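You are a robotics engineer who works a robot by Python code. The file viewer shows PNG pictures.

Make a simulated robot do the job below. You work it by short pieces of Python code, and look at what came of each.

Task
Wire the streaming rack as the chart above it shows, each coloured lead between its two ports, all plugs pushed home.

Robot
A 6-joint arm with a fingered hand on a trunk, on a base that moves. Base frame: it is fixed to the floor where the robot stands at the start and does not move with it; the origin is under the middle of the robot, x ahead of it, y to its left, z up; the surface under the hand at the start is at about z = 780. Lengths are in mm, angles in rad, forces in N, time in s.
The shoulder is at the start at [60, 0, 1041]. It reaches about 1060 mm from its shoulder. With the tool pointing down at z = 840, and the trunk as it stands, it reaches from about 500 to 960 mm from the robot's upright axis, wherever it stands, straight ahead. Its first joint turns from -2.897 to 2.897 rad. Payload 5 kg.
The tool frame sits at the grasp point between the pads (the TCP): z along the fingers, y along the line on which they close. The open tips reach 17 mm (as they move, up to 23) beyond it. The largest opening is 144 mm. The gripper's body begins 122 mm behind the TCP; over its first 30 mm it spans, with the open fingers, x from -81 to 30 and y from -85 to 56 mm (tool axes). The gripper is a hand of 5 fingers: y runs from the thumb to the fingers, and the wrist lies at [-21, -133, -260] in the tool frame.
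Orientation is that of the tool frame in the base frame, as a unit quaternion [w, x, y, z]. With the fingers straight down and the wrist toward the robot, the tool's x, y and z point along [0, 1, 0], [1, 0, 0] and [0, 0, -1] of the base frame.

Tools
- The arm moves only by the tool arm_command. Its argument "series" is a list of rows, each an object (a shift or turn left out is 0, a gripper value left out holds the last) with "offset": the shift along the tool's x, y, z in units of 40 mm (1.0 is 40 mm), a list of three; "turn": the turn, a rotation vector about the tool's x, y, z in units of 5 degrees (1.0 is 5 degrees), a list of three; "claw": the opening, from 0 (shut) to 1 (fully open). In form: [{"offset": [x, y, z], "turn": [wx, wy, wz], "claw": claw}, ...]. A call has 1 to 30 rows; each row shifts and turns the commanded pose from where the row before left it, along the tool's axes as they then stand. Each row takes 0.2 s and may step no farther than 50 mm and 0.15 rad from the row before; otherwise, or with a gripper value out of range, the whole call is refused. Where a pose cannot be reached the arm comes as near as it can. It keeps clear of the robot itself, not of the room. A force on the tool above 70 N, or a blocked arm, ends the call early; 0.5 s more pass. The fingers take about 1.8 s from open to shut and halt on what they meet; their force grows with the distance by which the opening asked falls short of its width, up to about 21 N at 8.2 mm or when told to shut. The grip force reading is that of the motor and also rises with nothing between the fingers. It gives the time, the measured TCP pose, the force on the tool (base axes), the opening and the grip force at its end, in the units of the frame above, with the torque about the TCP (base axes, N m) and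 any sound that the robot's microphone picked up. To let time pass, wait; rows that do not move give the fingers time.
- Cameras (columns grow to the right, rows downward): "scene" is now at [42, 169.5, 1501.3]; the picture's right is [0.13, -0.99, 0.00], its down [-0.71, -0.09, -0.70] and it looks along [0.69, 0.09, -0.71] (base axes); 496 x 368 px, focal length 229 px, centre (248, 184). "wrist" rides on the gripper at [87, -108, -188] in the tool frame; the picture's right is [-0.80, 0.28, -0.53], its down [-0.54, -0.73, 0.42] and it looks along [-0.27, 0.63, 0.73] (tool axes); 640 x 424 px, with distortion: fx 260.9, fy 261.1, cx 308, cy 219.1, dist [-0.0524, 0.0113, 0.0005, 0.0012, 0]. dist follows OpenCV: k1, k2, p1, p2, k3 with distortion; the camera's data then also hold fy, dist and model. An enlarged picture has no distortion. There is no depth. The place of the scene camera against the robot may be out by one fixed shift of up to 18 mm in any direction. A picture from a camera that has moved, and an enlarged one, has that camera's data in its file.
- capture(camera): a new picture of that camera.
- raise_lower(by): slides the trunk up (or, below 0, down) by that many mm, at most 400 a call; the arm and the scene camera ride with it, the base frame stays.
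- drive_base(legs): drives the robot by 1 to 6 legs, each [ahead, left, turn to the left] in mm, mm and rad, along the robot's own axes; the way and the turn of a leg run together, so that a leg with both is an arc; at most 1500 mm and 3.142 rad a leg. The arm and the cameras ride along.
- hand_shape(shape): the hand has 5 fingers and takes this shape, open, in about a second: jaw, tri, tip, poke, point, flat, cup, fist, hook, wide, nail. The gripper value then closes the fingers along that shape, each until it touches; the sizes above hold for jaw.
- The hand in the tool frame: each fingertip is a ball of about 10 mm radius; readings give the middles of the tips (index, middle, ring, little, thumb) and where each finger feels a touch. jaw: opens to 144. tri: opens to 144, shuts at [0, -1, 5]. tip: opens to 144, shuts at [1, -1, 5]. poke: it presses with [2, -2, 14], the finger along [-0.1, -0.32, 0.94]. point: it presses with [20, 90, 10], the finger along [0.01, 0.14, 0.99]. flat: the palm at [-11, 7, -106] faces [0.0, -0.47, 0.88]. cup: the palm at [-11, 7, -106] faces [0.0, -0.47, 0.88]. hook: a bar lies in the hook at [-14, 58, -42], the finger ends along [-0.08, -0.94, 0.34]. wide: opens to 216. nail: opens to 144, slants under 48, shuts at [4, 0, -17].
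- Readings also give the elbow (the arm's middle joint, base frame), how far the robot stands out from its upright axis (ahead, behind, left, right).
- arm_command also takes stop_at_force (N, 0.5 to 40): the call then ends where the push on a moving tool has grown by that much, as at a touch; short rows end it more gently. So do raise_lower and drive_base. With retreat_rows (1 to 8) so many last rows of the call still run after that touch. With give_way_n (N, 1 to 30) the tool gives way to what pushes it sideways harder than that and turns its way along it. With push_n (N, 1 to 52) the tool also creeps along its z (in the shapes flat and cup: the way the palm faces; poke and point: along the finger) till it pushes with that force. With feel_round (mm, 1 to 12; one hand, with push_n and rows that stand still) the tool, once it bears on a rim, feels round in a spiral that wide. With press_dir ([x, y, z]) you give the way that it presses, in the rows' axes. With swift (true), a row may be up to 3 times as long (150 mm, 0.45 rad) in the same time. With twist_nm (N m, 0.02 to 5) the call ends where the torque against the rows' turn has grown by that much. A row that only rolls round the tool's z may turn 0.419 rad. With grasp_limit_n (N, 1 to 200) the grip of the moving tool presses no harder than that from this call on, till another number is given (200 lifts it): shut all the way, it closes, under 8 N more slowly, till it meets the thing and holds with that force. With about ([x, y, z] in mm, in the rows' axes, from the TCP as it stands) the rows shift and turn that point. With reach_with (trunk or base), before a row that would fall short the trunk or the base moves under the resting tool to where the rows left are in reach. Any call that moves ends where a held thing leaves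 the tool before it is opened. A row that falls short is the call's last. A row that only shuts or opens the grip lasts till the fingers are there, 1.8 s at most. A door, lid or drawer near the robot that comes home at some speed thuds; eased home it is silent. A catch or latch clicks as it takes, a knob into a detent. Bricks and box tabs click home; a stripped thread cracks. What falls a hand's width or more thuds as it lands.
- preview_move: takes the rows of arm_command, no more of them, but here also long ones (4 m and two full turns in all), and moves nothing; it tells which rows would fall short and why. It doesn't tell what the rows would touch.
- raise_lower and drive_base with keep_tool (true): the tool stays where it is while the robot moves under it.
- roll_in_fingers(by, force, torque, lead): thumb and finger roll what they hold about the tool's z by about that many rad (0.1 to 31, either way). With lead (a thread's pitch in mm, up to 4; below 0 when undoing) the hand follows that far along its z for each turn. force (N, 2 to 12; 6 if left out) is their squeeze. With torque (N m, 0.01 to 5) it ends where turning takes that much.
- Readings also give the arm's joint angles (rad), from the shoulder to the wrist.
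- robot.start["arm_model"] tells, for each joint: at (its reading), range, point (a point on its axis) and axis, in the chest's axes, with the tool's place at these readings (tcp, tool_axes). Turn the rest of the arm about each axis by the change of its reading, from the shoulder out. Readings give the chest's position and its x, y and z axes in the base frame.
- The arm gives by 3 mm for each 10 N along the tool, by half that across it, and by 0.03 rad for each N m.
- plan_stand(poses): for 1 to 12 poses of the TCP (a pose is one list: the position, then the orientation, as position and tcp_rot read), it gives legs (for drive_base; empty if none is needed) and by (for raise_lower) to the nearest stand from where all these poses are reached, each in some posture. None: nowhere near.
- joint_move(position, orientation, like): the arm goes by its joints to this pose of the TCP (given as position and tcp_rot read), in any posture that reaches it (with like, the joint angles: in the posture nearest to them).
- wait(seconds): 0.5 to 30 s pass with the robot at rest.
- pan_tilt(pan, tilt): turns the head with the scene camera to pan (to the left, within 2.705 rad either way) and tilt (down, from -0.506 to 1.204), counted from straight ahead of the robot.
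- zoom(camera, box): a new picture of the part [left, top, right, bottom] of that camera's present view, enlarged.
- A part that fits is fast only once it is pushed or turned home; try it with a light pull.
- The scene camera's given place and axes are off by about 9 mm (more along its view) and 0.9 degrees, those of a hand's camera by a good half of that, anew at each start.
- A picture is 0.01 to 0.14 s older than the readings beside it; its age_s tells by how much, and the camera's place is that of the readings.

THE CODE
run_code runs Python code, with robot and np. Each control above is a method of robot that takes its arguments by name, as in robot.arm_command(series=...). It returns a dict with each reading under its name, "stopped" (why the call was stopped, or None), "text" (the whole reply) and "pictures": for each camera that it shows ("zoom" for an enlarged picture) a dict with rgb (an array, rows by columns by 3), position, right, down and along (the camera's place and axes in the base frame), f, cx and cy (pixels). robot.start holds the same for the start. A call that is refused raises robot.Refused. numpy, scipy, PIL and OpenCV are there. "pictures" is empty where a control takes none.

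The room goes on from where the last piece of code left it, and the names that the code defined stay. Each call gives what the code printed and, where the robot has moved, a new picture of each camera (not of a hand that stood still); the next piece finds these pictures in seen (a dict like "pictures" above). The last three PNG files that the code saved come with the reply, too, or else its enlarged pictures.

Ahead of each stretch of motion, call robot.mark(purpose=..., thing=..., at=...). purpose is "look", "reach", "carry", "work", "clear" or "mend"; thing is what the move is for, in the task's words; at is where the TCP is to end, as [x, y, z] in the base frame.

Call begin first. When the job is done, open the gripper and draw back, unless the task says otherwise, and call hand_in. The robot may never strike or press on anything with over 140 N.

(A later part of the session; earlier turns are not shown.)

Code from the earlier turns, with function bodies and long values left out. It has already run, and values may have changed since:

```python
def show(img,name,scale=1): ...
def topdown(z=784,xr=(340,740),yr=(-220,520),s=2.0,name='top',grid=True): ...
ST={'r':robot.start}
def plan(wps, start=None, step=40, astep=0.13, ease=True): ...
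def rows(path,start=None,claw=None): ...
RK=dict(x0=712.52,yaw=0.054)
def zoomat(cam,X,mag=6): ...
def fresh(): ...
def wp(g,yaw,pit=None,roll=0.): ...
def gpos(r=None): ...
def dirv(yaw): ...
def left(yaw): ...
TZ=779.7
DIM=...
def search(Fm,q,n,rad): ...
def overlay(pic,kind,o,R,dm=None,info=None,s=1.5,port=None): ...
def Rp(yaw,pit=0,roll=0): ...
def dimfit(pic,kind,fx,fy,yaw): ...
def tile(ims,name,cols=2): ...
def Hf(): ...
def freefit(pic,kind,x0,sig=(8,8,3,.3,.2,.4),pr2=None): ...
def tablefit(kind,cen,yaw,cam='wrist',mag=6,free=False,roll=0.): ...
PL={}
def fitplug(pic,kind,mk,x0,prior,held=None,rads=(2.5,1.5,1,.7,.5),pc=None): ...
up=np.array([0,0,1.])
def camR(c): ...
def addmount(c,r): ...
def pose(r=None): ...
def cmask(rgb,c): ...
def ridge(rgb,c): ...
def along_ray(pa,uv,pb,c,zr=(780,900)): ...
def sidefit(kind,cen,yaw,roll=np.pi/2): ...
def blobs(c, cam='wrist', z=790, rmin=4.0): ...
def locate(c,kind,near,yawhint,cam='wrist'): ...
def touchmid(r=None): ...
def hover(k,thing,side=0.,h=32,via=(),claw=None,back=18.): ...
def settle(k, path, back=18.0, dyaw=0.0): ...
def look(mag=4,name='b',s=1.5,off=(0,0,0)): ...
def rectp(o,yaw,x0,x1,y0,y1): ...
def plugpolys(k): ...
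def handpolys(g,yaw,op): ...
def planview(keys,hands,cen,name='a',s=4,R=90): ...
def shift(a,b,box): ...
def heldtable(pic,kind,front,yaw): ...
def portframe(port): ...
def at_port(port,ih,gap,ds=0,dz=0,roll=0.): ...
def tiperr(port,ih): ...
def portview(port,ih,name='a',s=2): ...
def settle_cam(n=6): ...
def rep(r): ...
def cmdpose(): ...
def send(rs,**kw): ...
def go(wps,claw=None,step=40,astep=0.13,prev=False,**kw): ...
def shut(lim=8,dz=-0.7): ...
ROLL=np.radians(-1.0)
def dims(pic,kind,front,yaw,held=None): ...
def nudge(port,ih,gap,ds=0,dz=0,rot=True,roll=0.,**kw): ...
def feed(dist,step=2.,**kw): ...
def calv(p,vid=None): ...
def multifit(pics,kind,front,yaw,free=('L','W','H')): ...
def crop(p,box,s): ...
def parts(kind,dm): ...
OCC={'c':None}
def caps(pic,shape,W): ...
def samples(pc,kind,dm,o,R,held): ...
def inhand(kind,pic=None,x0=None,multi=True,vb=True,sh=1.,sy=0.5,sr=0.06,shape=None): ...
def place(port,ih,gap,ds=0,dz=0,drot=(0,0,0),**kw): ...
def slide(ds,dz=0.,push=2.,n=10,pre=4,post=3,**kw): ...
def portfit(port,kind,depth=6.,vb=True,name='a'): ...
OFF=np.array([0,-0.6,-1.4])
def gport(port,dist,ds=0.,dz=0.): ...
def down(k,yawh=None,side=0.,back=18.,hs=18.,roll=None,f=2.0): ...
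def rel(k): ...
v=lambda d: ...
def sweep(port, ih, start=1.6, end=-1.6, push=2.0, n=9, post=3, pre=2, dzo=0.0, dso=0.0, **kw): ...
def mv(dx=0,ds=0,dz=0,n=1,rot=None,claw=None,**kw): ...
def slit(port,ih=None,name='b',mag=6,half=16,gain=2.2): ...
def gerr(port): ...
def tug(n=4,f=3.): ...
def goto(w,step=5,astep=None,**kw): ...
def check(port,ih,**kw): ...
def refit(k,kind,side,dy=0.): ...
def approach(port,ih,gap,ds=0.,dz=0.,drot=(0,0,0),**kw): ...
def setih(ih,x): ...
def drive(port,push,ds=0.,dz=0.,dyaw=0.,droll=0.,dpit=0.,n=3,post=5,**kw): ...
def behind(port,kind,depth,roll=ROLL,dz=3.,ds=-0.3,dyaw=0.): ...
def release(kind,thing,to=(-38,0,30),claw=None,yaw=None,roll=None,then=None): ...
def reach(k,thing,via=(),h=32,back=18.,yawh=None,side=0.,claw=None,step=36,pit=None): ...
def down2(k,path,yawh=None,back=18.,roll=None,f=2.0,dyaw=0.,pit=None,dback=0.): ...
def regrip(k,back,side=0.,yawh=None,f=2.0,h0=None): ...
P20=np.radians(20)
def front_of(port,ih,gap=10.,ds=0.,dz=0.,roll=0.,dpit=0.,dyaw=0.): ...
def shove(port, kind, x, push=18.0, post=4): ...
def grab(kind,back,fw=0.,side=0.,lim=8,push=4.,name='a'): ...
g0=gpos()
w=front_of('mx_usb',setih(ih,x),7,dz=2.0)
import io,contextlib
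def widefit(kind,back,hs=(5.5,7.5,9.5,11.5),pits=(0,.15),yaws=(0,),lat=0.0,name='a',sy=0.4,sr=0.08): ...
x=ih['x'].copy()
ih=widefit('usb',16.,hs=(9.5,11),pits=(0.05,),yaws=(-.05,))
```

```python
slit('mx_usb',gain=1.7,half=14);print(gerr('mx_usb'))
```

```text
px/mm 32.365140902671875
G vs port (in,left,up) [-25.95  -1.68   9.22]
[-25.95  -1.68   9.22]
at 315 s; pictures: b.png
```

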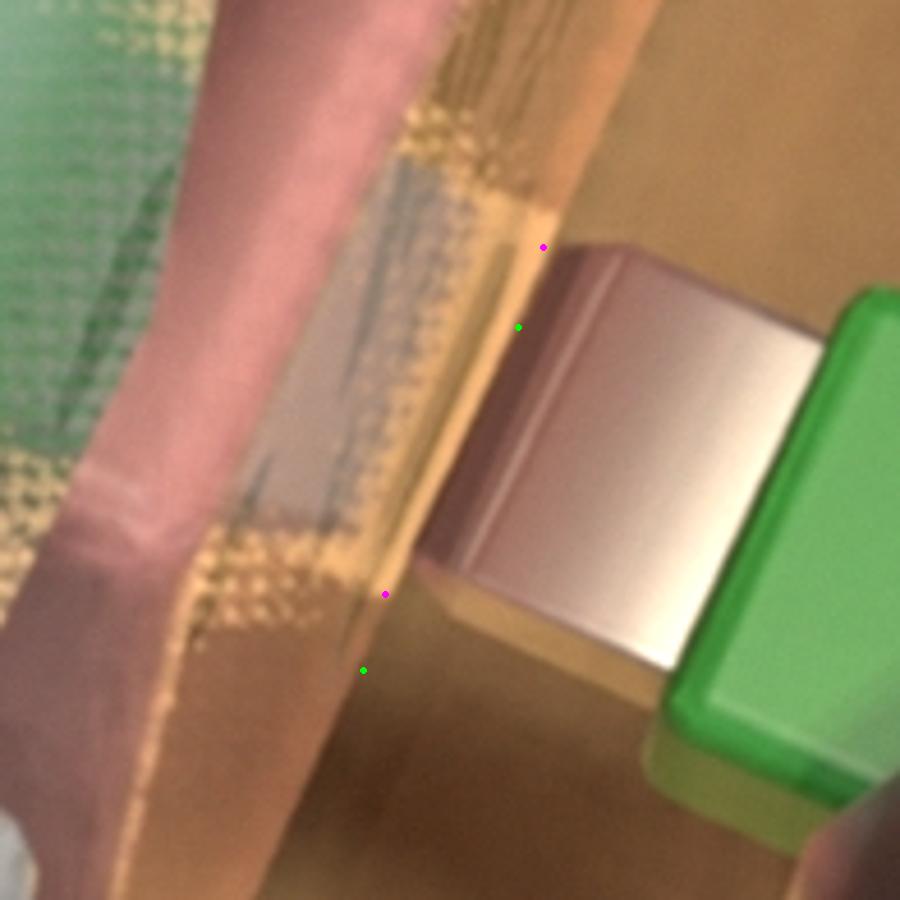

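```python
x=ih['x'].copy();x[2]=10.7;x[1]=0.0;ih=setih(ih,x)
r=sweep('mx_usb',ih,start=-0.9,end=1.4,n=8,pre=0,post=2,push=2.2,dzo=0.3)
gerr('mx_usb');x=portfit('mx_usb','usb',2.5)
```

```text
tip vs port (in, left, up) [-0.   -2.98 -1.72] angles [-2.43  1.51 -2.88]
t 317.3 G [698.5  22.5 845.8] yaw 0.074 pitch 20.2 roll 1.1 F [0.2, -0.9, -1.5] open 9.2 grip 7.3  (1) err 
   > mean force: [-0.95, -0.56, -0.73]
   > touch: [[-1.1, 7.4, -8.0], -, -, -, [-0.7, -8.5, -8.3]]
G vs port (in,left,up) [-23.58   1.24  12.03]
in port: depth 2.2 of 9.2, left -1.7 up 0.6 deg [-4.96  2.28 -0.26] good 1.00
at 317 s; pictures: scene, wrist, a.png
```

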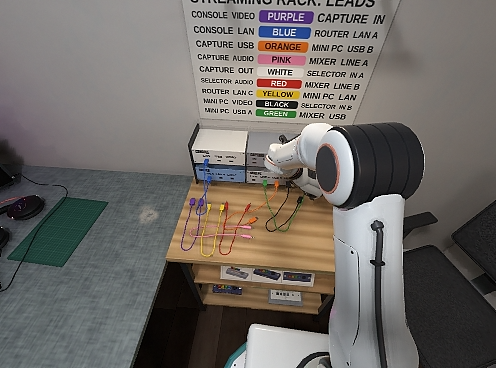

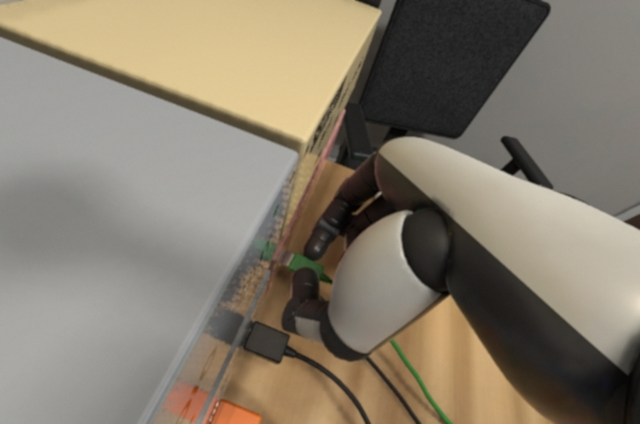

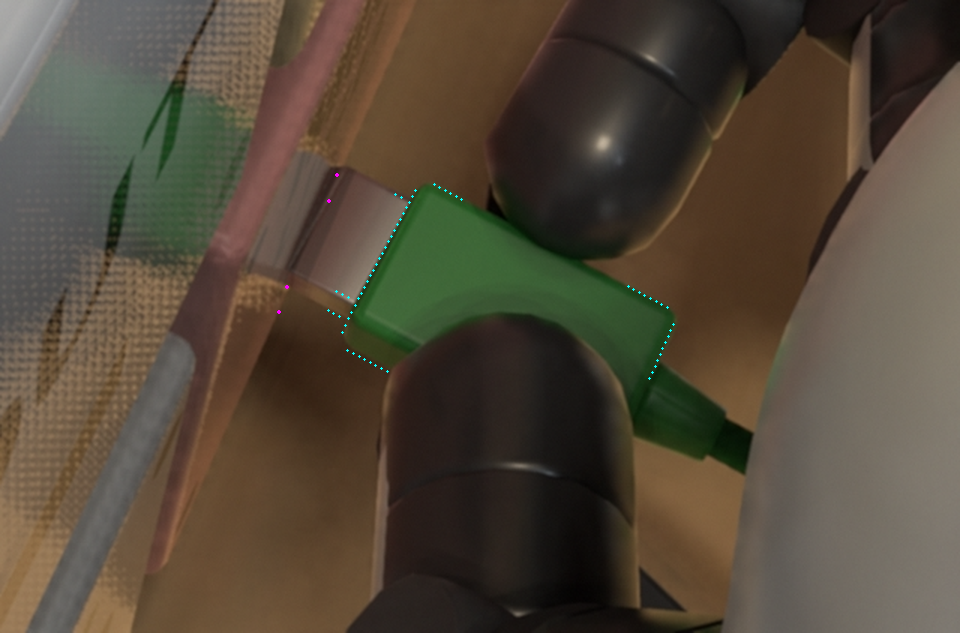

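```python
r=mv(-2.0,0.3,-0.8)
ih=widefit('usb',16.,hs=(9.5,11),pits=(0.05,),yaws=(-.05,-0.1));tiperr('mx_usb',ih);gerr('mx_usb');slit('mx_usb',gain=1.7,half=14)
```

```text
t 317.9 G [695.   23.  842.8] yaw 0.074 pitch 20.2 roll 1.2 F [0.6, 0.5, -0.3] open 9.0 grip 7.1  (1) err [-1.5  0.4 -2.2]
   > touch: [[-0.8, 8.3, -7.7], -, -, -, [-0.8, -7.4, -8.1]]
[-15.69   0.01  10.3 ] [-5.8  2.6 -3.4] 0.98
[-15.69   0.01  10.3 ] [-5.8  2.7 -3.4] 0.97
[-15.69   0.06  10.86] [-5.6  2.8 -4.6] 0.95
[-15.68   0.06  10.86] [-5.6  2.8 -4.6] 0.95
tip vs port (in, left, up) [-1.54 -0.05 -1.87] angles [-4.38  0.75 -2.41]
G vs port (in,left,up) [-27.12   2.     9.02]
px/mm 32.34824770537142
at 318 s; pictures: scene, wrist, a.png, b.png
```

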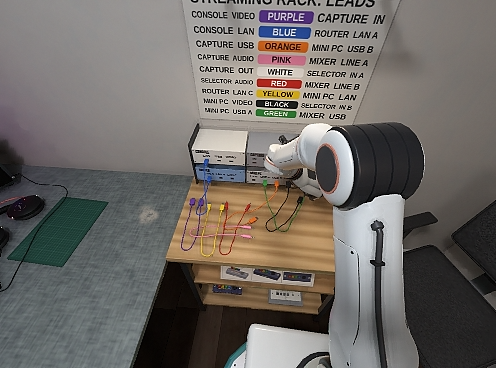

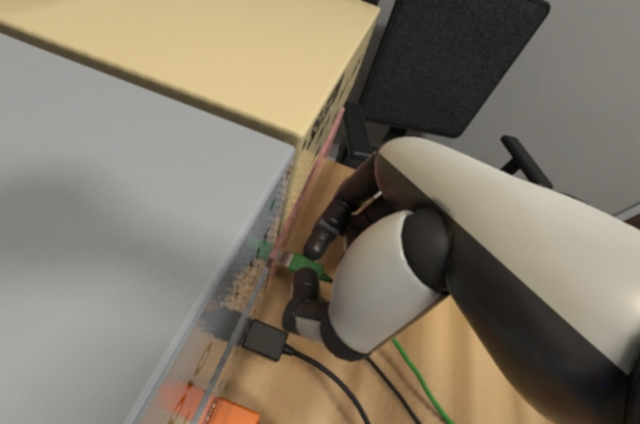

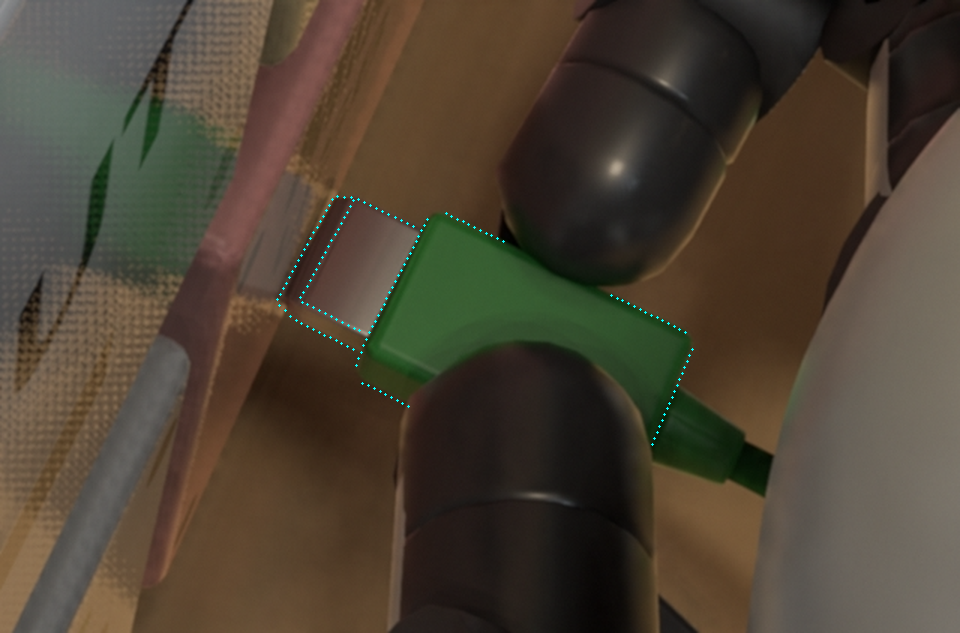

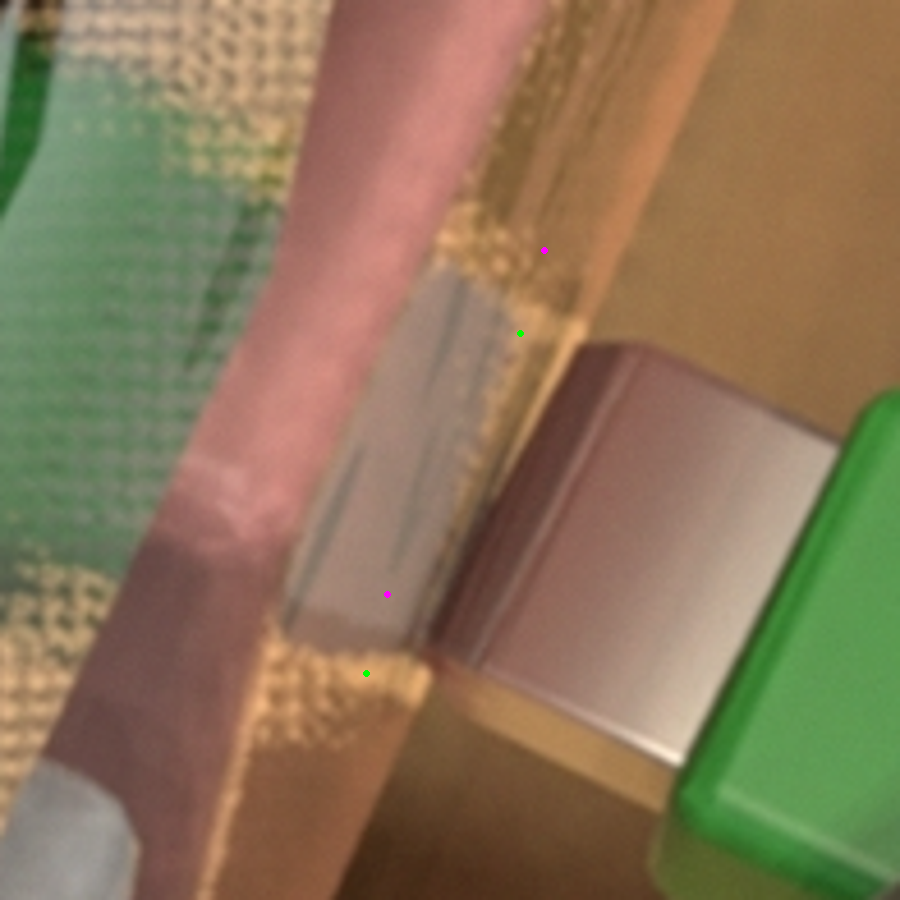

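```python
r=mv(0,-0.6,0.3)
tiperr('mx_usb',ih)
r=drive('mx_usb',2.5,ds=-1.4,n=6,post=2)
gerr('mx_usb');x=portfit('mx_usb','usb',2.5)
```

```text
t 318.6 G [696.2  22.5 842.9] yaw 0.073 pitch 20.2 roll 1.1 F [-0.8, 0.3, -0.3] open 9.0 grip 6.9  (1) err [-0.3  0.4 -2.5]
   > touch: [[-0.6, 7.5, -7.4], -, -, -, [-1.3, -7.4, -8.3]]
tip vs port (in, left, up) [-0.3  -0.67 -1.85] angles [-4.44  0.68 -2.43]
t 320.6 G [699.   21.8 843.1] yaw 0.073 pitch 20.3 roll 1.1 F [-1.7, 0.8, 1.0] open 9.2 grip 7.4  (1) err 
   > mean force: [-1.94, -0.01, 0.15]
   > touch: [[0.0, 7.9, -7.8], -, -, -, [-1.2, -8.8, -8.3]]
G vs port (in,left,up) [-23.11   0.59   9.32]
in port: depth 2.2 of 9.2, left -0.3 up -0.5 deg [-1.93  3.55 -0.51] good 0.93
at 321 s; pictures: scene, wrist, a.png
```

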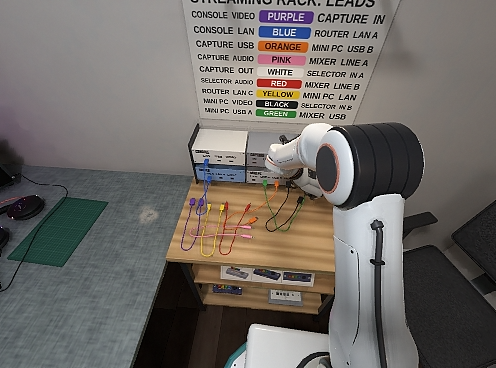

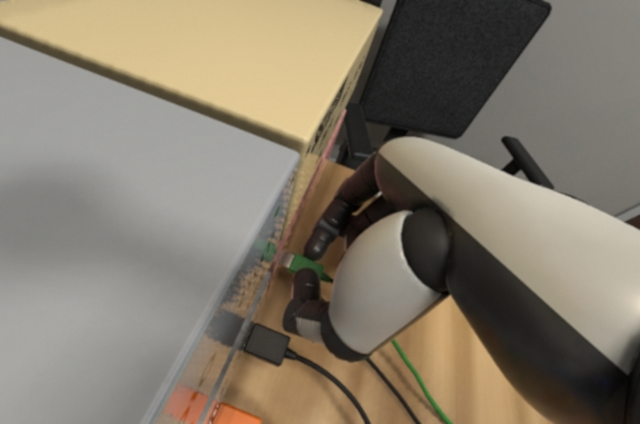

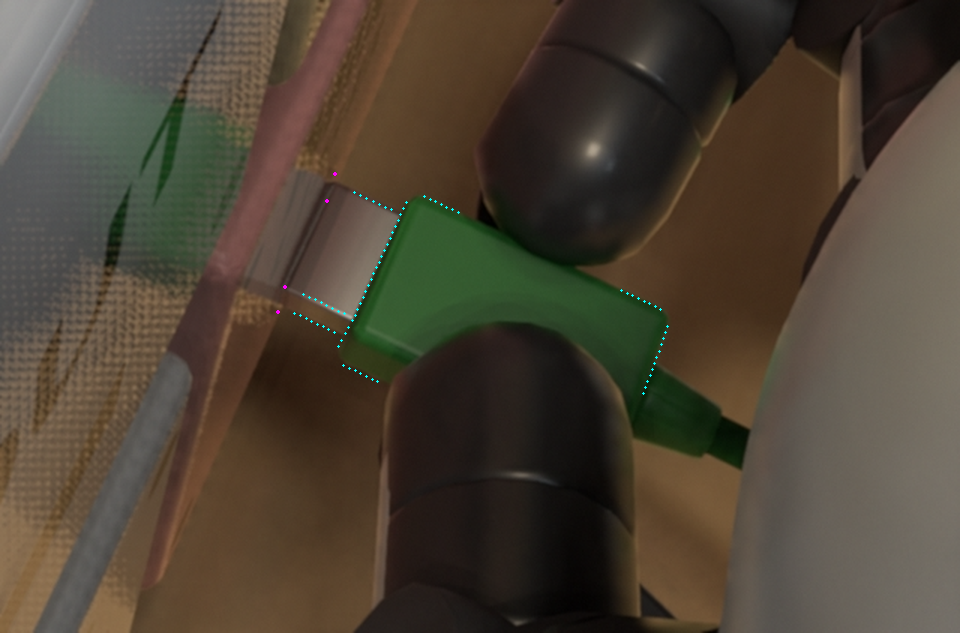

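```python
r=drive('mx_usb',10.,ds=-0.4,dz=1.0,dyaw=-0.01,n=3,post=4,grasp_limit_n=200)
gerr('mx_usb');x=portfit('mx_usb','usb',5)
```

```text
t 322.2 G [702.1  19.  843.5] yaw 0.063 pitch 20.0 roll 1.0 F [-9.6, -1.3, 0.5] open 7.9 grip 21.0  (1) err 
   > mean force: [-7.78, -1.02, -0.26]
   > touch: [[-2.7, 8.1, -6.6], -, -, -, [-2.2, -7.9, -6.9]]
G vs port (in,left,up) [-20.21  -2.41   9.7 ]
in port: depth 3.4 of 9.2, left -1.3 up 0.2 deg [ 0.56  1.76 -0.35] good 0.91
at 322 s; pictures: scene, wrist, a.png
```

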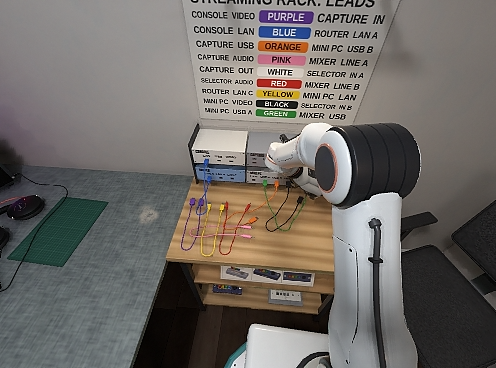

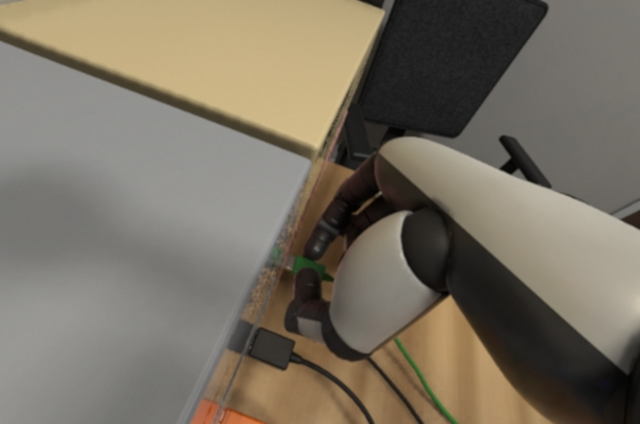

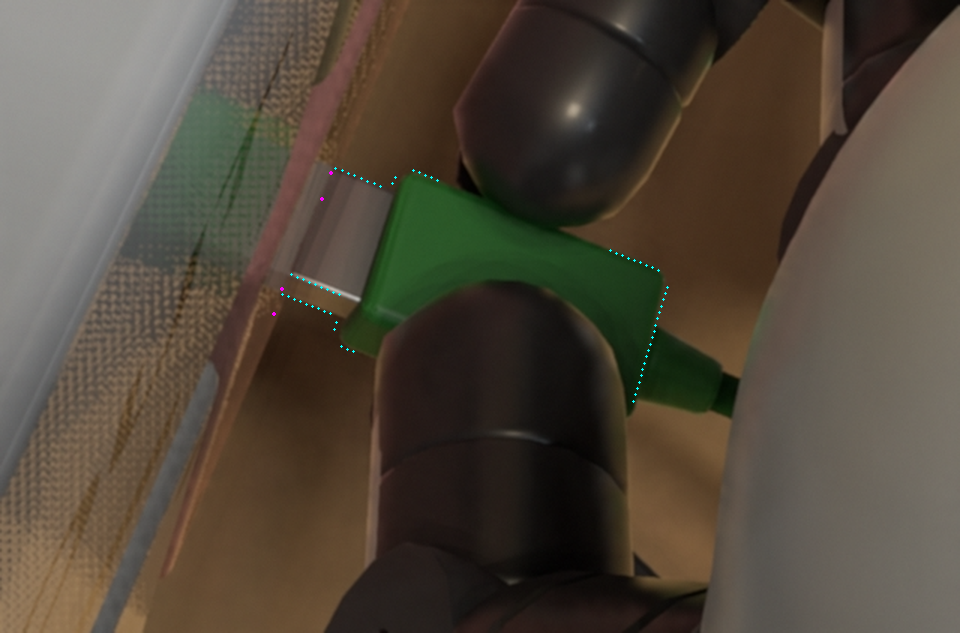

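```python
r=drive('mx_usb',15.,ds=1.0,n=2,post=2)
gerr('mx_usb');x=portfit('mx_usb','usb',5.5)
```

```text
t 323.5 G [708.3  21.9 844.3] yaw 0.062 pitch 20.0 roll 1.1 F [-7.3, -2.2, 1.5] open 7.9 grip 21.0  (1) err 
   > mean force: [-7.17, -1.25, 0.34]
   > touch: [[-1.2, 7.3, -8.8], -, -, -, [-1.7, -8.5, -7.0]]
G vs port (in,left,up) [-13.8    0.22  10.52]
in port: depth 6.5 of 9.2, left 0.2 up -0.4 deg [-0.8   3.76  0.07] good 0.92
at 324 s; pictures: scene, wrist, a.png
```

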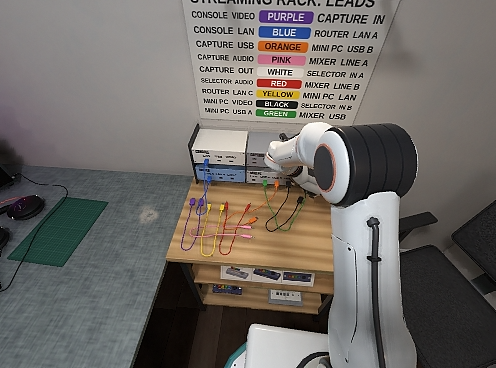

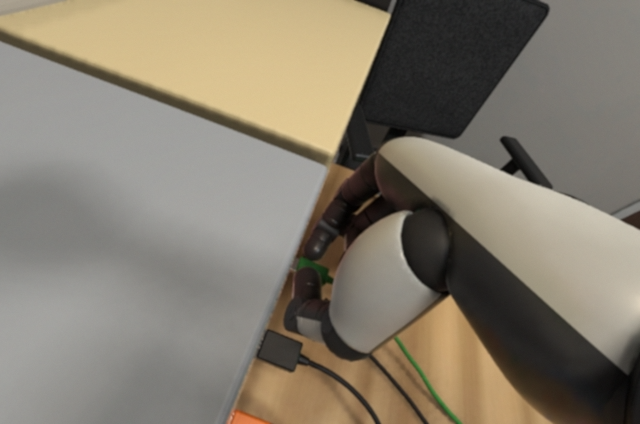

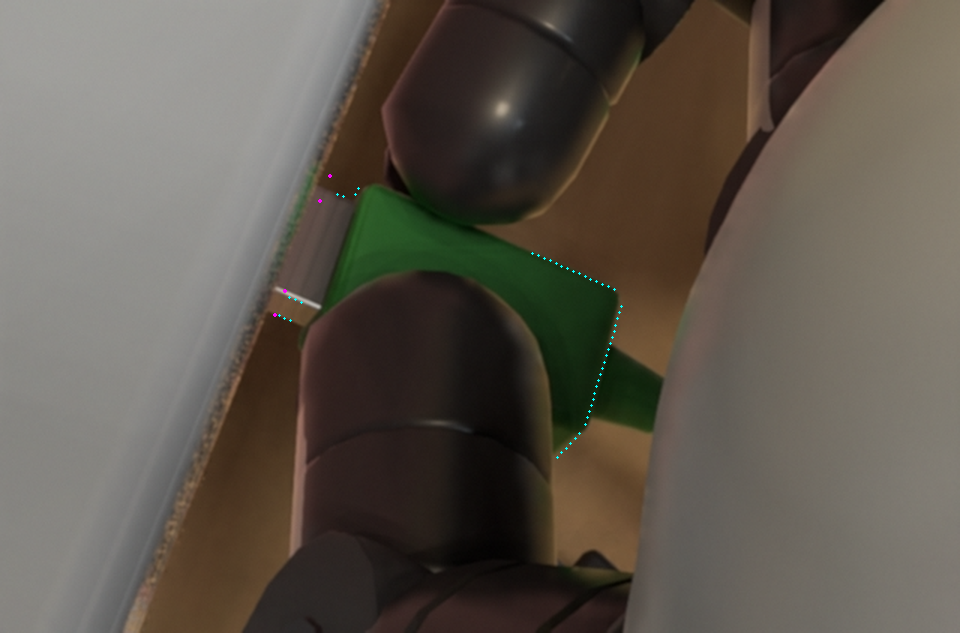

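```python
PIT=P20
r=behind('mx_usb','usb',5.2,roll=np.radians(0),dyaw=0.0,dz=3.3,ds=0.)
e=gerr('mx_usb');x=portfit('mx_usb','usb',5.5,name='b')
def shove(port,kind,x,push=18.,post=4):
    dm=DIM[kind];e=gerr(port);d=dm['L']+dm['sl']-x[0];lev=d+4+x[0]
    lat=x[1]-OFF[1]-lev*np.sin(x[3]);hz=x[2]-OFF[2]-lev*np.sin(x[4])
    t=np.array([-(d+12.),lat*0.7,hz+5.8])-e;print('shift',t)
    R=pose()[1];send([{'offset':[float(a) for a in R.T@Rp(RK['yaw'])@t/40]},{'claw':0.0}],grasp_limit_n=200)
    if ST['r']['opening']>4: send([{'claw':0.0}])
    e=gerr(port)
    r=drive(port,push,ds=np.clip(-e[1],-2,2),dz=np.clip(5.0-e[2],-1,3.5),n=3,post=post)
    gerr(port);return portfit(port,kind,dm['sl']-0.5)
if 3.5<x[0]<8: x=shove('mx_usb','usb',x)
```

```text
t 325.5 G [708.3  22.4 843.7] yaw 0.064 pitch 20.0 roll 1.1 F [-0.4, 0.2, -0.2] open 22.4 grip 0.1  (1) err [ 3.2  0.6 -0.7]
G vs port (in,left,up) [-13.8    0.7    9.86]
t 327.0 G [677.8  19.3 838. ] yaw 0.057 pitch 20.1 roll 0.6 F [0.4, 0.3, -0.1] open 22.5 grip 0.1  (1) err [-1.  -0.8  0.9]
G vs port (in,left,up) [-44.43  -0.95   4.24]
in port: depth 5.0 of 9.2, left -0.7 up -0.8 deg [0.5  4.26 0.12] good 0.98
G vs port (in,left,up) [-44.43  -0.95   4.24]
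shift [ 0.29  0.63 -0.88]
t 328.6 G [678.3  20.1 835.9] yaw 0.055 pitch 20.1 roll 0.6 F [-0.6, 0.9, -0.6] open 0.1 grip 5.2  (1) err [-0.8 -0.6 -0.3]
   > touch: [[6.0, 2.5, -12.7], -, -, -, [6.2, -3.2, -12.0]]
G vs port (in,left,up) [-43.9   -0.16   2.07]
t 330.5 G [683.8  19.9 839.2] yaw 0.045 pitch 19.9 roll 0.2 F [-16.9, -0.5, -0.2] open 0.1 grip 5.2  (1) err 
   > mean force: [-12.43, -1.6, -0.17]
   > touch: [[9.1, 1.8, -7.8], -, -, -, [4.4, -4.3, -12.8]]
   > heard: snap
G vs port (in,left,up) [-38.41  -0.56   5.4 ]
in port: depth 8.5 of 9.2, left -0.2 up -0.2 deg [-0.3   1.62 -0.08] good 1.00
at 331 s; pictures: scene, wrist, b.png, a.png
```

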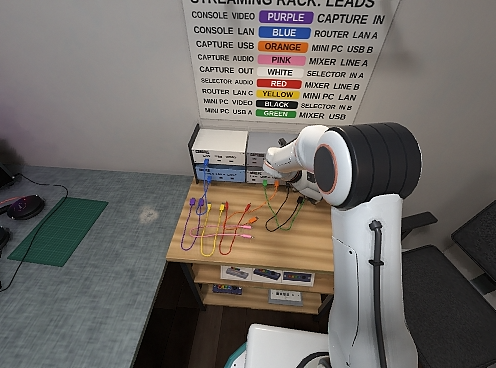

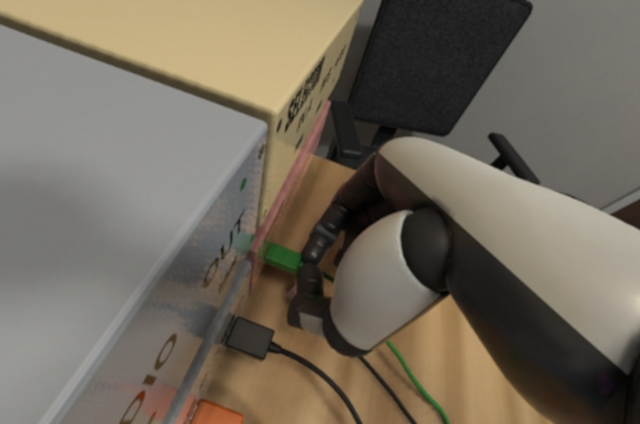

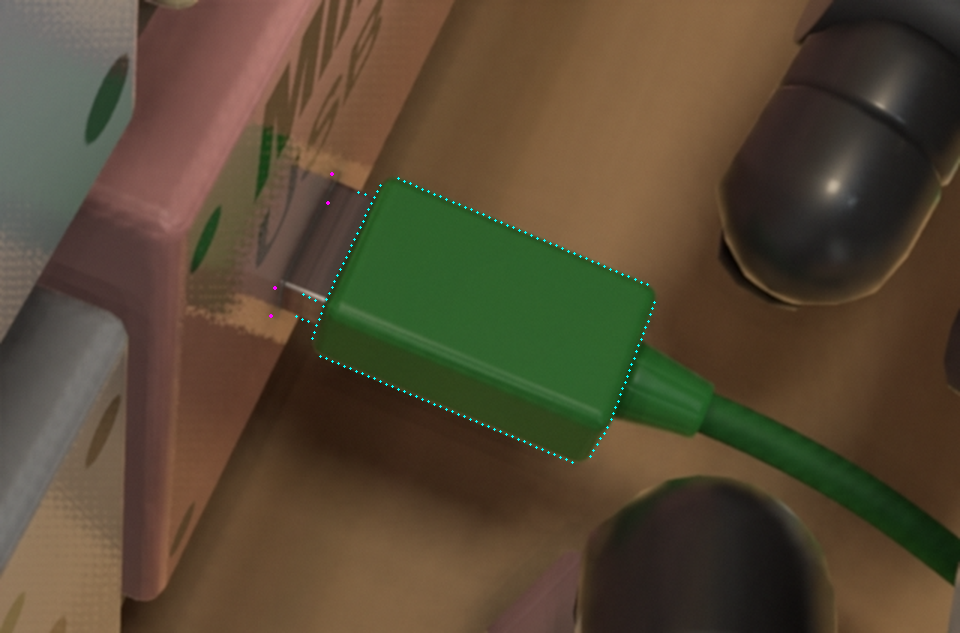

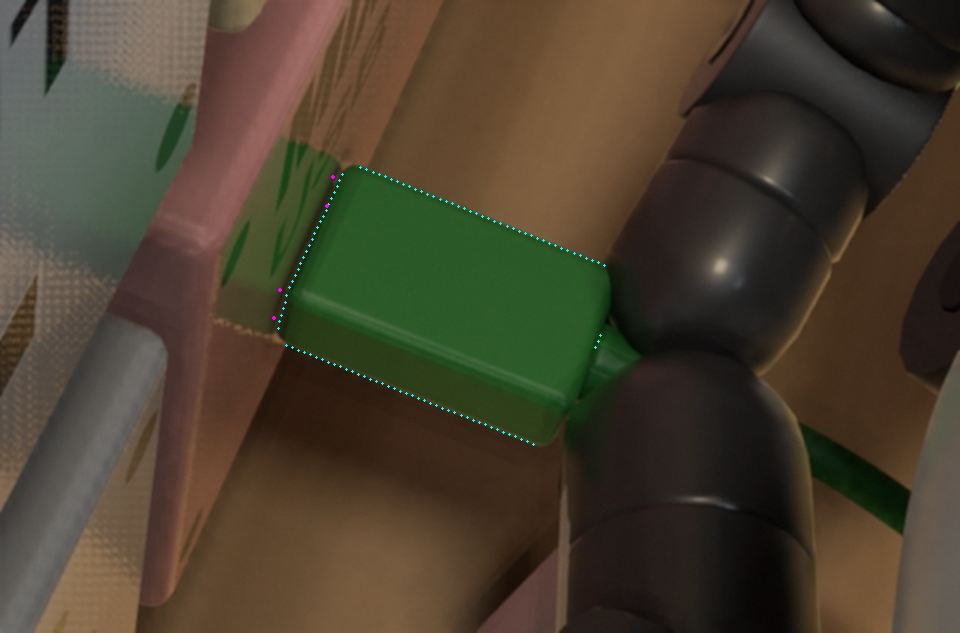

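```python
topdown(xr=(350,720),yr=(110,520),s=3.4,name='top');
```

```text
at 331 s; pictures: top.png
```

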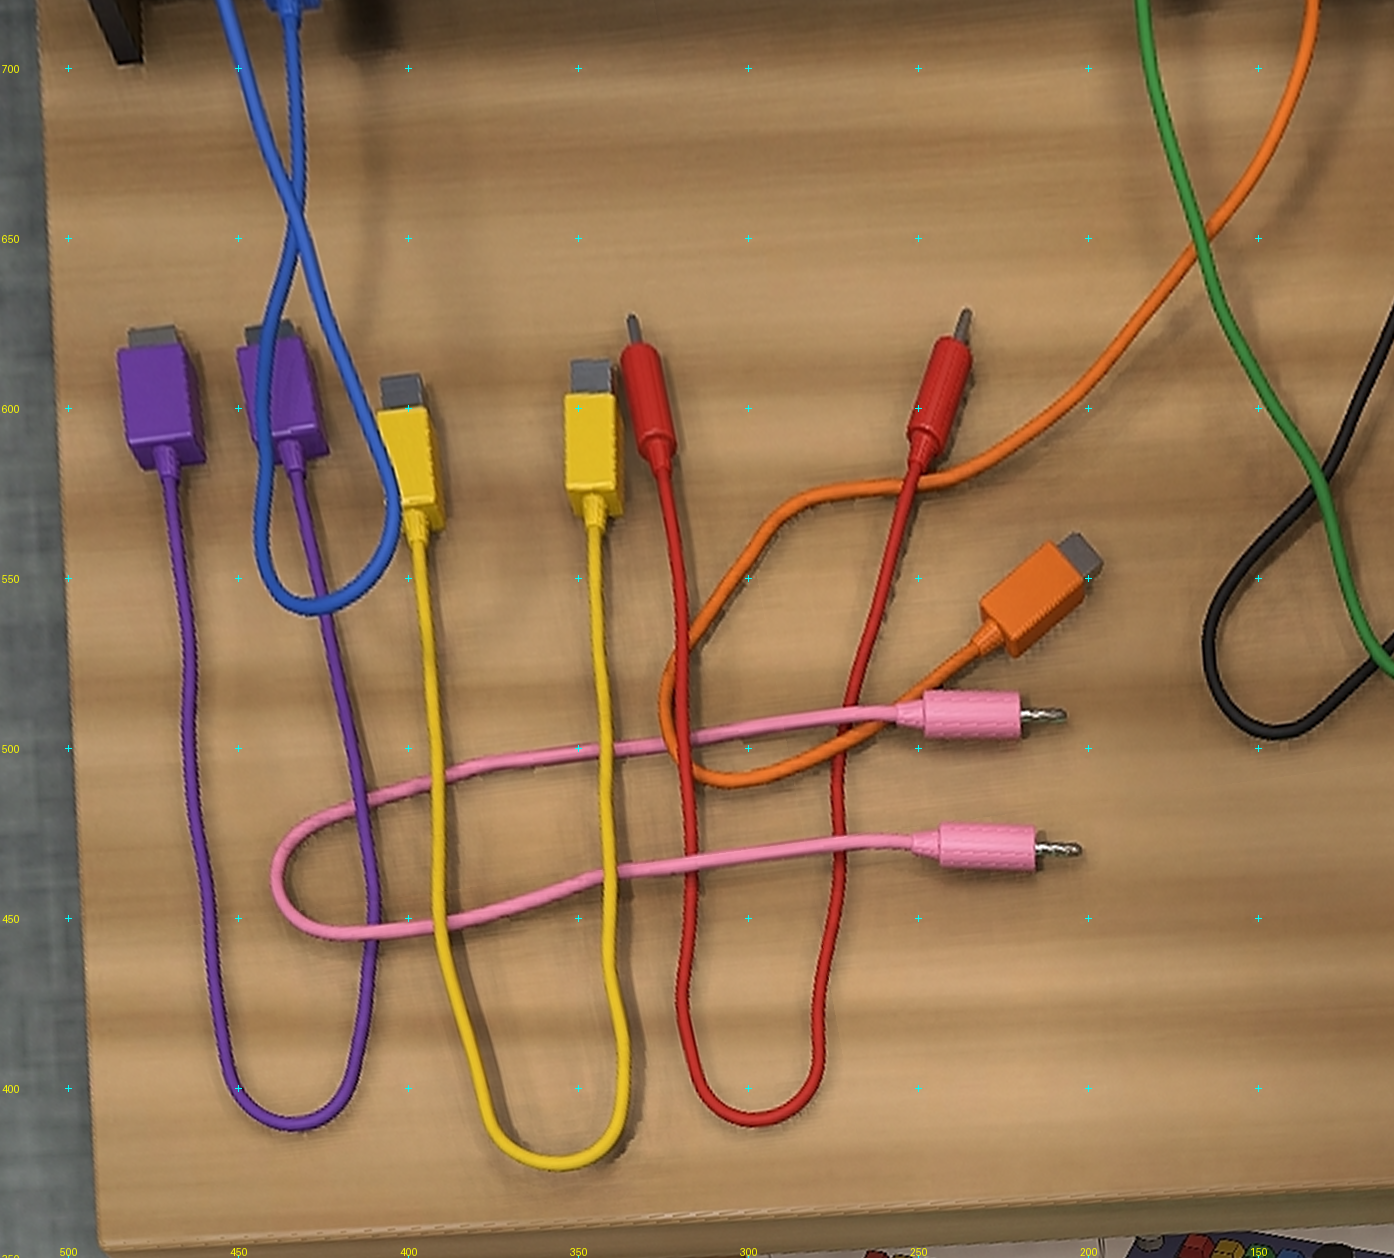

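```python
gc=np.array([425.,277.5,TZ]);g0=gpos()
A=[wp(g0+[-30,5,50],0.05,roll=ROLL),wp([540,170,900],0.0,roll=ROLL),wp(gc+up*30,0.0,roll=ROLL),wp(gc+up*11,0.0,roll=ROLL)]
go(A,prev=True,step=150,astep=1)
for y1,y2 in((0,0),(-0.3,-0.5),(-0.5,-0.9)):
    B=[wp([365,288,845],y1,roll=ROLL),wp([340,292,930],y2,roll=ROLL),wp([340,292,1050],y2,roll=ROLL)]
    st=cmdpose();rs=rows(plan(A+B,start=st,step=60,astep=0.3),start=st)
    print(len(rs),robot.preview_move(series=rs[:30])['text'][:600])
```

```text
5 every row is in reach
14 every row is in reach
fingertips at the last pose, as now bent (base frame): [[349.0, 284.0, 1049.0], [313.0, 297.0, 1098.0], [286.0, 301.0, 1100.0], [268.0, 302.0, 1102.0], [345.0, 304.0, 1051.0]]
14 every row is in reach
fingertips at the last pose, as now bent (base frame): [[344.0, 284.0, 1049.0], [319.0, 313.0, 1098.0], [298.0, 329.0, 1100.0], [283.0, 338.0, 1102.0], [351.0, 303.0, 1051.0]]
14 every row is in reach
fingertips at the last pose, as now bent (base frame): [[341.0, 285.0, 1049.0], [330.0, 321.0, 1098.0], [316.0, 344.0, 1100.0], [306.0, 359.0, 1102.0], [355.0, 300.0, 1051.0]]
at 331 s; pictures: scene, wrist
```

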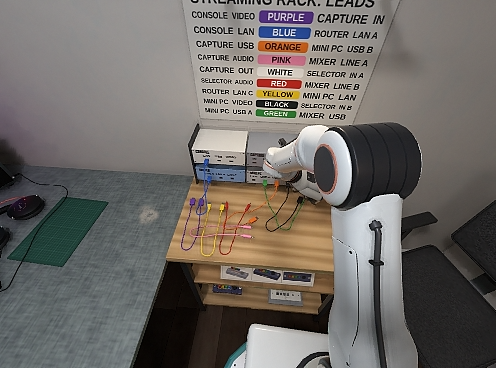

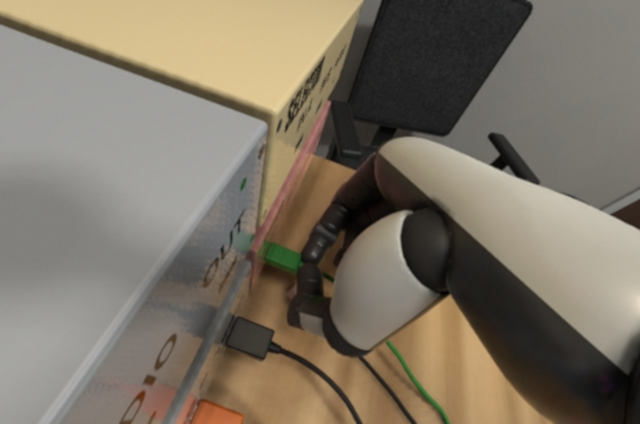

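```python
k=tablefit('aud',(603,329),0.15,'scene');PL['y2']=tablefit('lan',(588,346),0.0,'scene')
via=release('usb','green lead plug in MIXER USB',to=(-28,10,48),claw=16)
PL['r1']=k=reach(k,'red lead plug',via=via+[wp([640,200,885],0.08,roll=ROLL)],back=-10,h=36,claw=22,step=36)
look(2,'b',1.4);
```

```text
aud front [613.33 331.64 785.44] yaw 0.194 pitch -0.4 roll -0.0 good 0.81
lan front [598.18 344.76 786.3 ] yaw -0.008 pitch -1.3 roll 0.1 good 0.61
t 331.8 G [683.3  21.5 840. ] yaw 0.051 pitch 20.0 roll 0.2 F [0.1, -0.8, 0.1] open 16.1 grip 0.0  (1) err [6.6 2.  0.8]
   > mean force: [-0.21, -0.17, -0.03]
t 334.6 G [623.3 332.7 817.3] yaw 0.194 pitch 20.2 roll -1.2 F [0.3, -0.1, 0.5] open 20.7 grip 0.1  (1) err [ 0.2 -0.9  1.6]
aud front [612.34 326.83 785.46] yaw -0.132 pitch 0.0 roll 0.0 good 0.50
G vs plug: back -10.1 left 7.3 dyaw 0.326
at 335 s; pictures: scene, wrist, a.png, b.png
```

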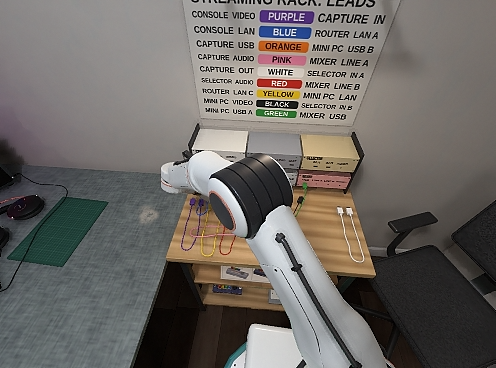

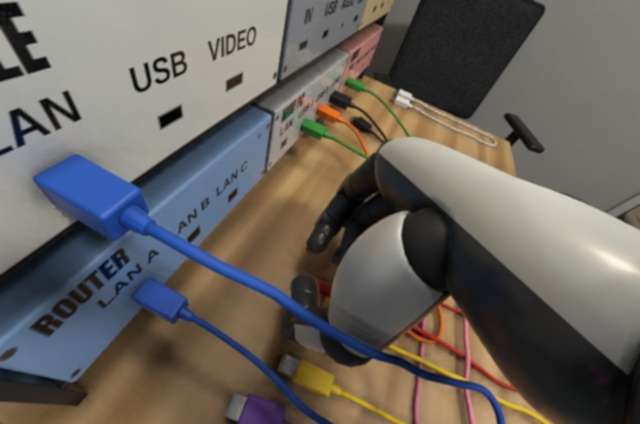

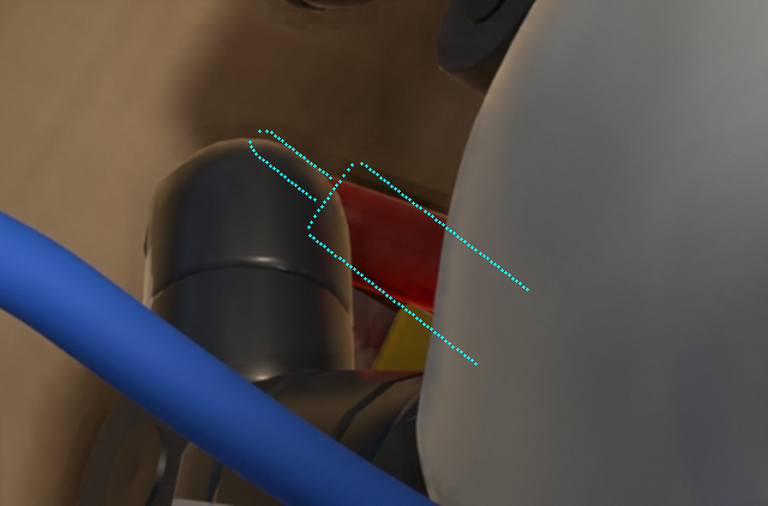

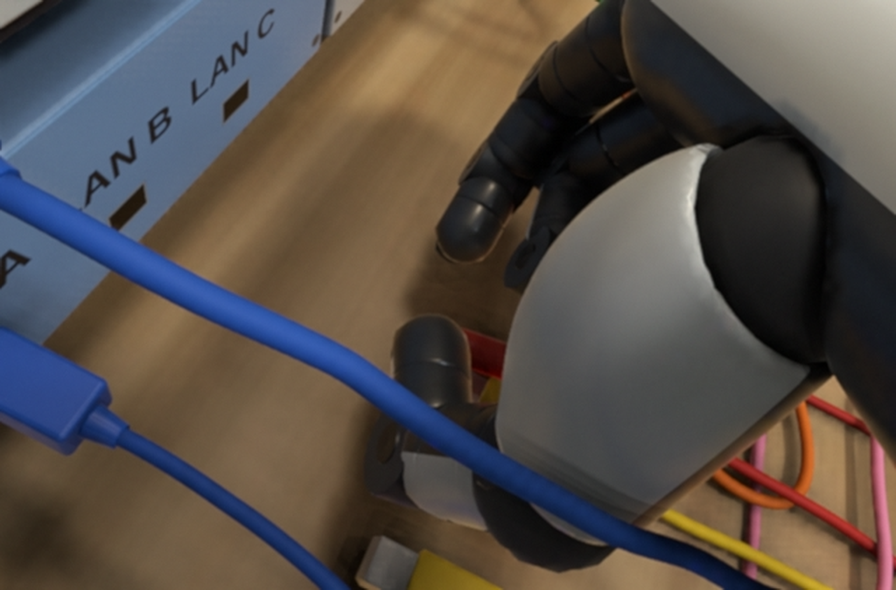

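```python
k=dict(front=np.array([613.3,331.6,785.4]),yaw=0.194,kind='aud');g=k['front'].copy();g[2]=TZ;D=dirv(0.194);L=left(0.194)
r=go([wp(g+D*17-L*1.5+up*26,0.12,roll=ROLL),wp(g+D*16-L*1.5+up*14.5,0.12,roll=ROLL),wp(g+D*6-L*1.5+up*13,0.14,roll=ROLL),wp(g-D*20-L*0.5+up*13,0.19,roll=ROLL)],step=5,stop_at_force=3.0)
k2=refit(k,'aud',0);look(2.5,'b',1.4);
```

```text
t 337.7 G [594.7 327.2 792.7] yaw 0.187 pitch 20.0 roll -1.0 F [0.8, 0.0, -0.3] open 20.6 grip 0.1  (1) err [ 0.9 -0.1  0. ]
aud front [613.05 326.1  785.37] yaw 0.115 pitch -0.2 roll 0.0 good 0.82
G vs plug: back 18.1 left 3.2 dyaw 0.072
at 338 s; pictures: scene, wrist, a.png, b.png
```

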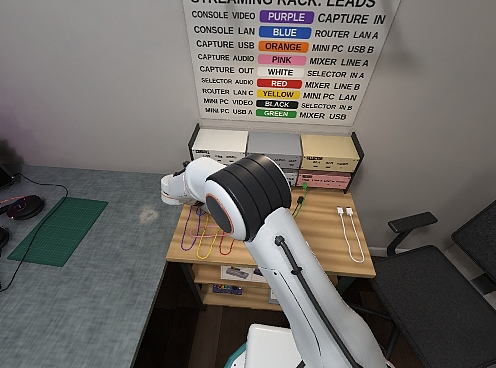

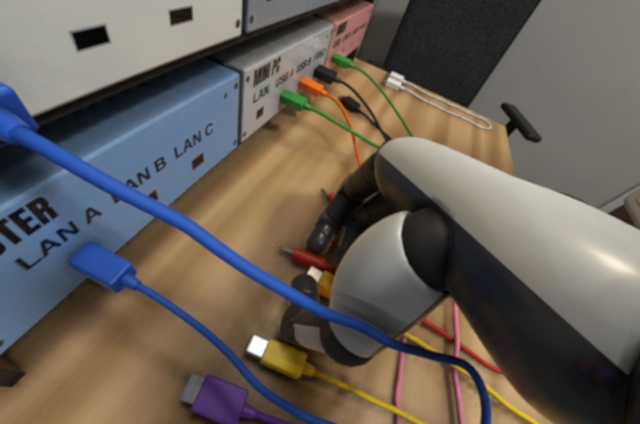

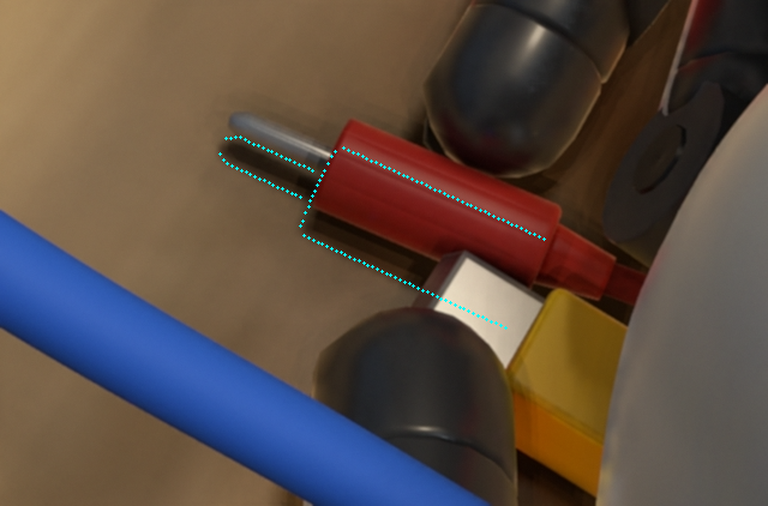

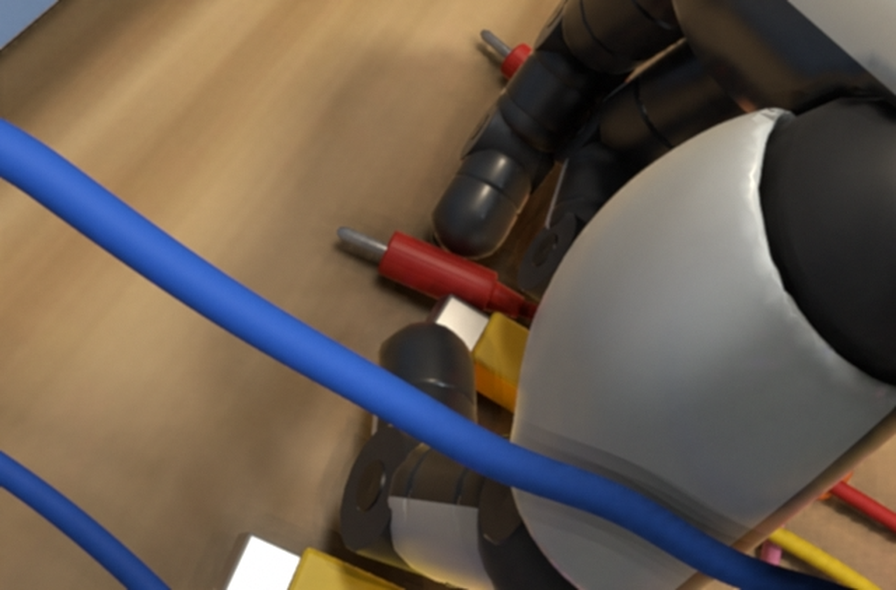

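```python
OCC['c']=None
k2=tablefit('aud',(598,321.5),0.1);rel(k2);a=np.array(k2['im'])
pic=zoomat('wrist',gpos(),6)
ky=tablefit('lan',(567,338),-0.15);b=np.array(ky['im']);show(np.vstack([a,b]),'a',1.2)
```

```text
aud front [613.93 322.34 785.48] yaw 0.186 pitch 0.2 roll -0.0 good 0.89
G vs plug: back 18.0 left 8.3 dyaw 0.001
lan front [583.33 333.27 786.35] yaw -0.190 pitch 0.4 roll 0.0 good 0.46
at 338 s; pictures: a.png
```

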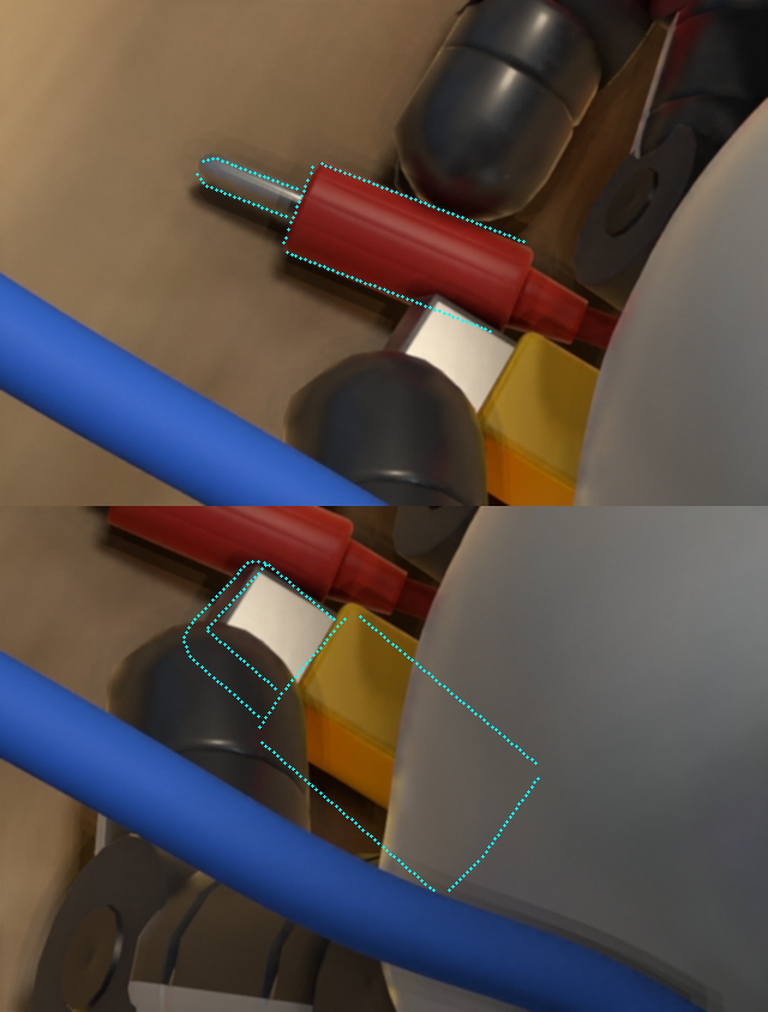

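```python
g=k2['front'].copy();g[2]=TZ;D=dirv(0.186);L=left(0.186)
r=go([wp(g-D*6+L*8+up*13,0.186,roll=ROLL),wp(g+D*0+L*3+up*13,0.186,roll=ROLL)],step=6)
r=go([wp(g-D*2-L*0.5+up*13,0.186,roll=ROLL),wp(g-D*20.5-L*0.5+up*12.8,0.186,roll=ROLL)],step=4,claw=15.5)
k3=refit(k2,'aud',0)
```

```text
t 339.3 G [614.5 325.6 792.1] yaw 0.188 pitch 19.9 roll -1.0 F [-0.7, -0.4, -0.5] open 20.6 grip 0.1  (1) err [ 1.1  0.3 -0.6]
t 340.8 G [604.6 318.2 791. ] yaw 0.187 pitch 19.9 roll -1.0 F [0.2, -0.5, 0.7] open 16.0 grip 0.0 STOP (1) err 
   > stopped in row 6: the held thing left the tool; the commanded pose is now the measured one
aud front [618.3  318.63 785.42] yaw 0.079 pitch 0.1 roll 0.0 good 0.68
G vs plug: back 13.7 left 0.7 dyaw 0.109
at 341 s; pictures: scene, wrist, a.png
```

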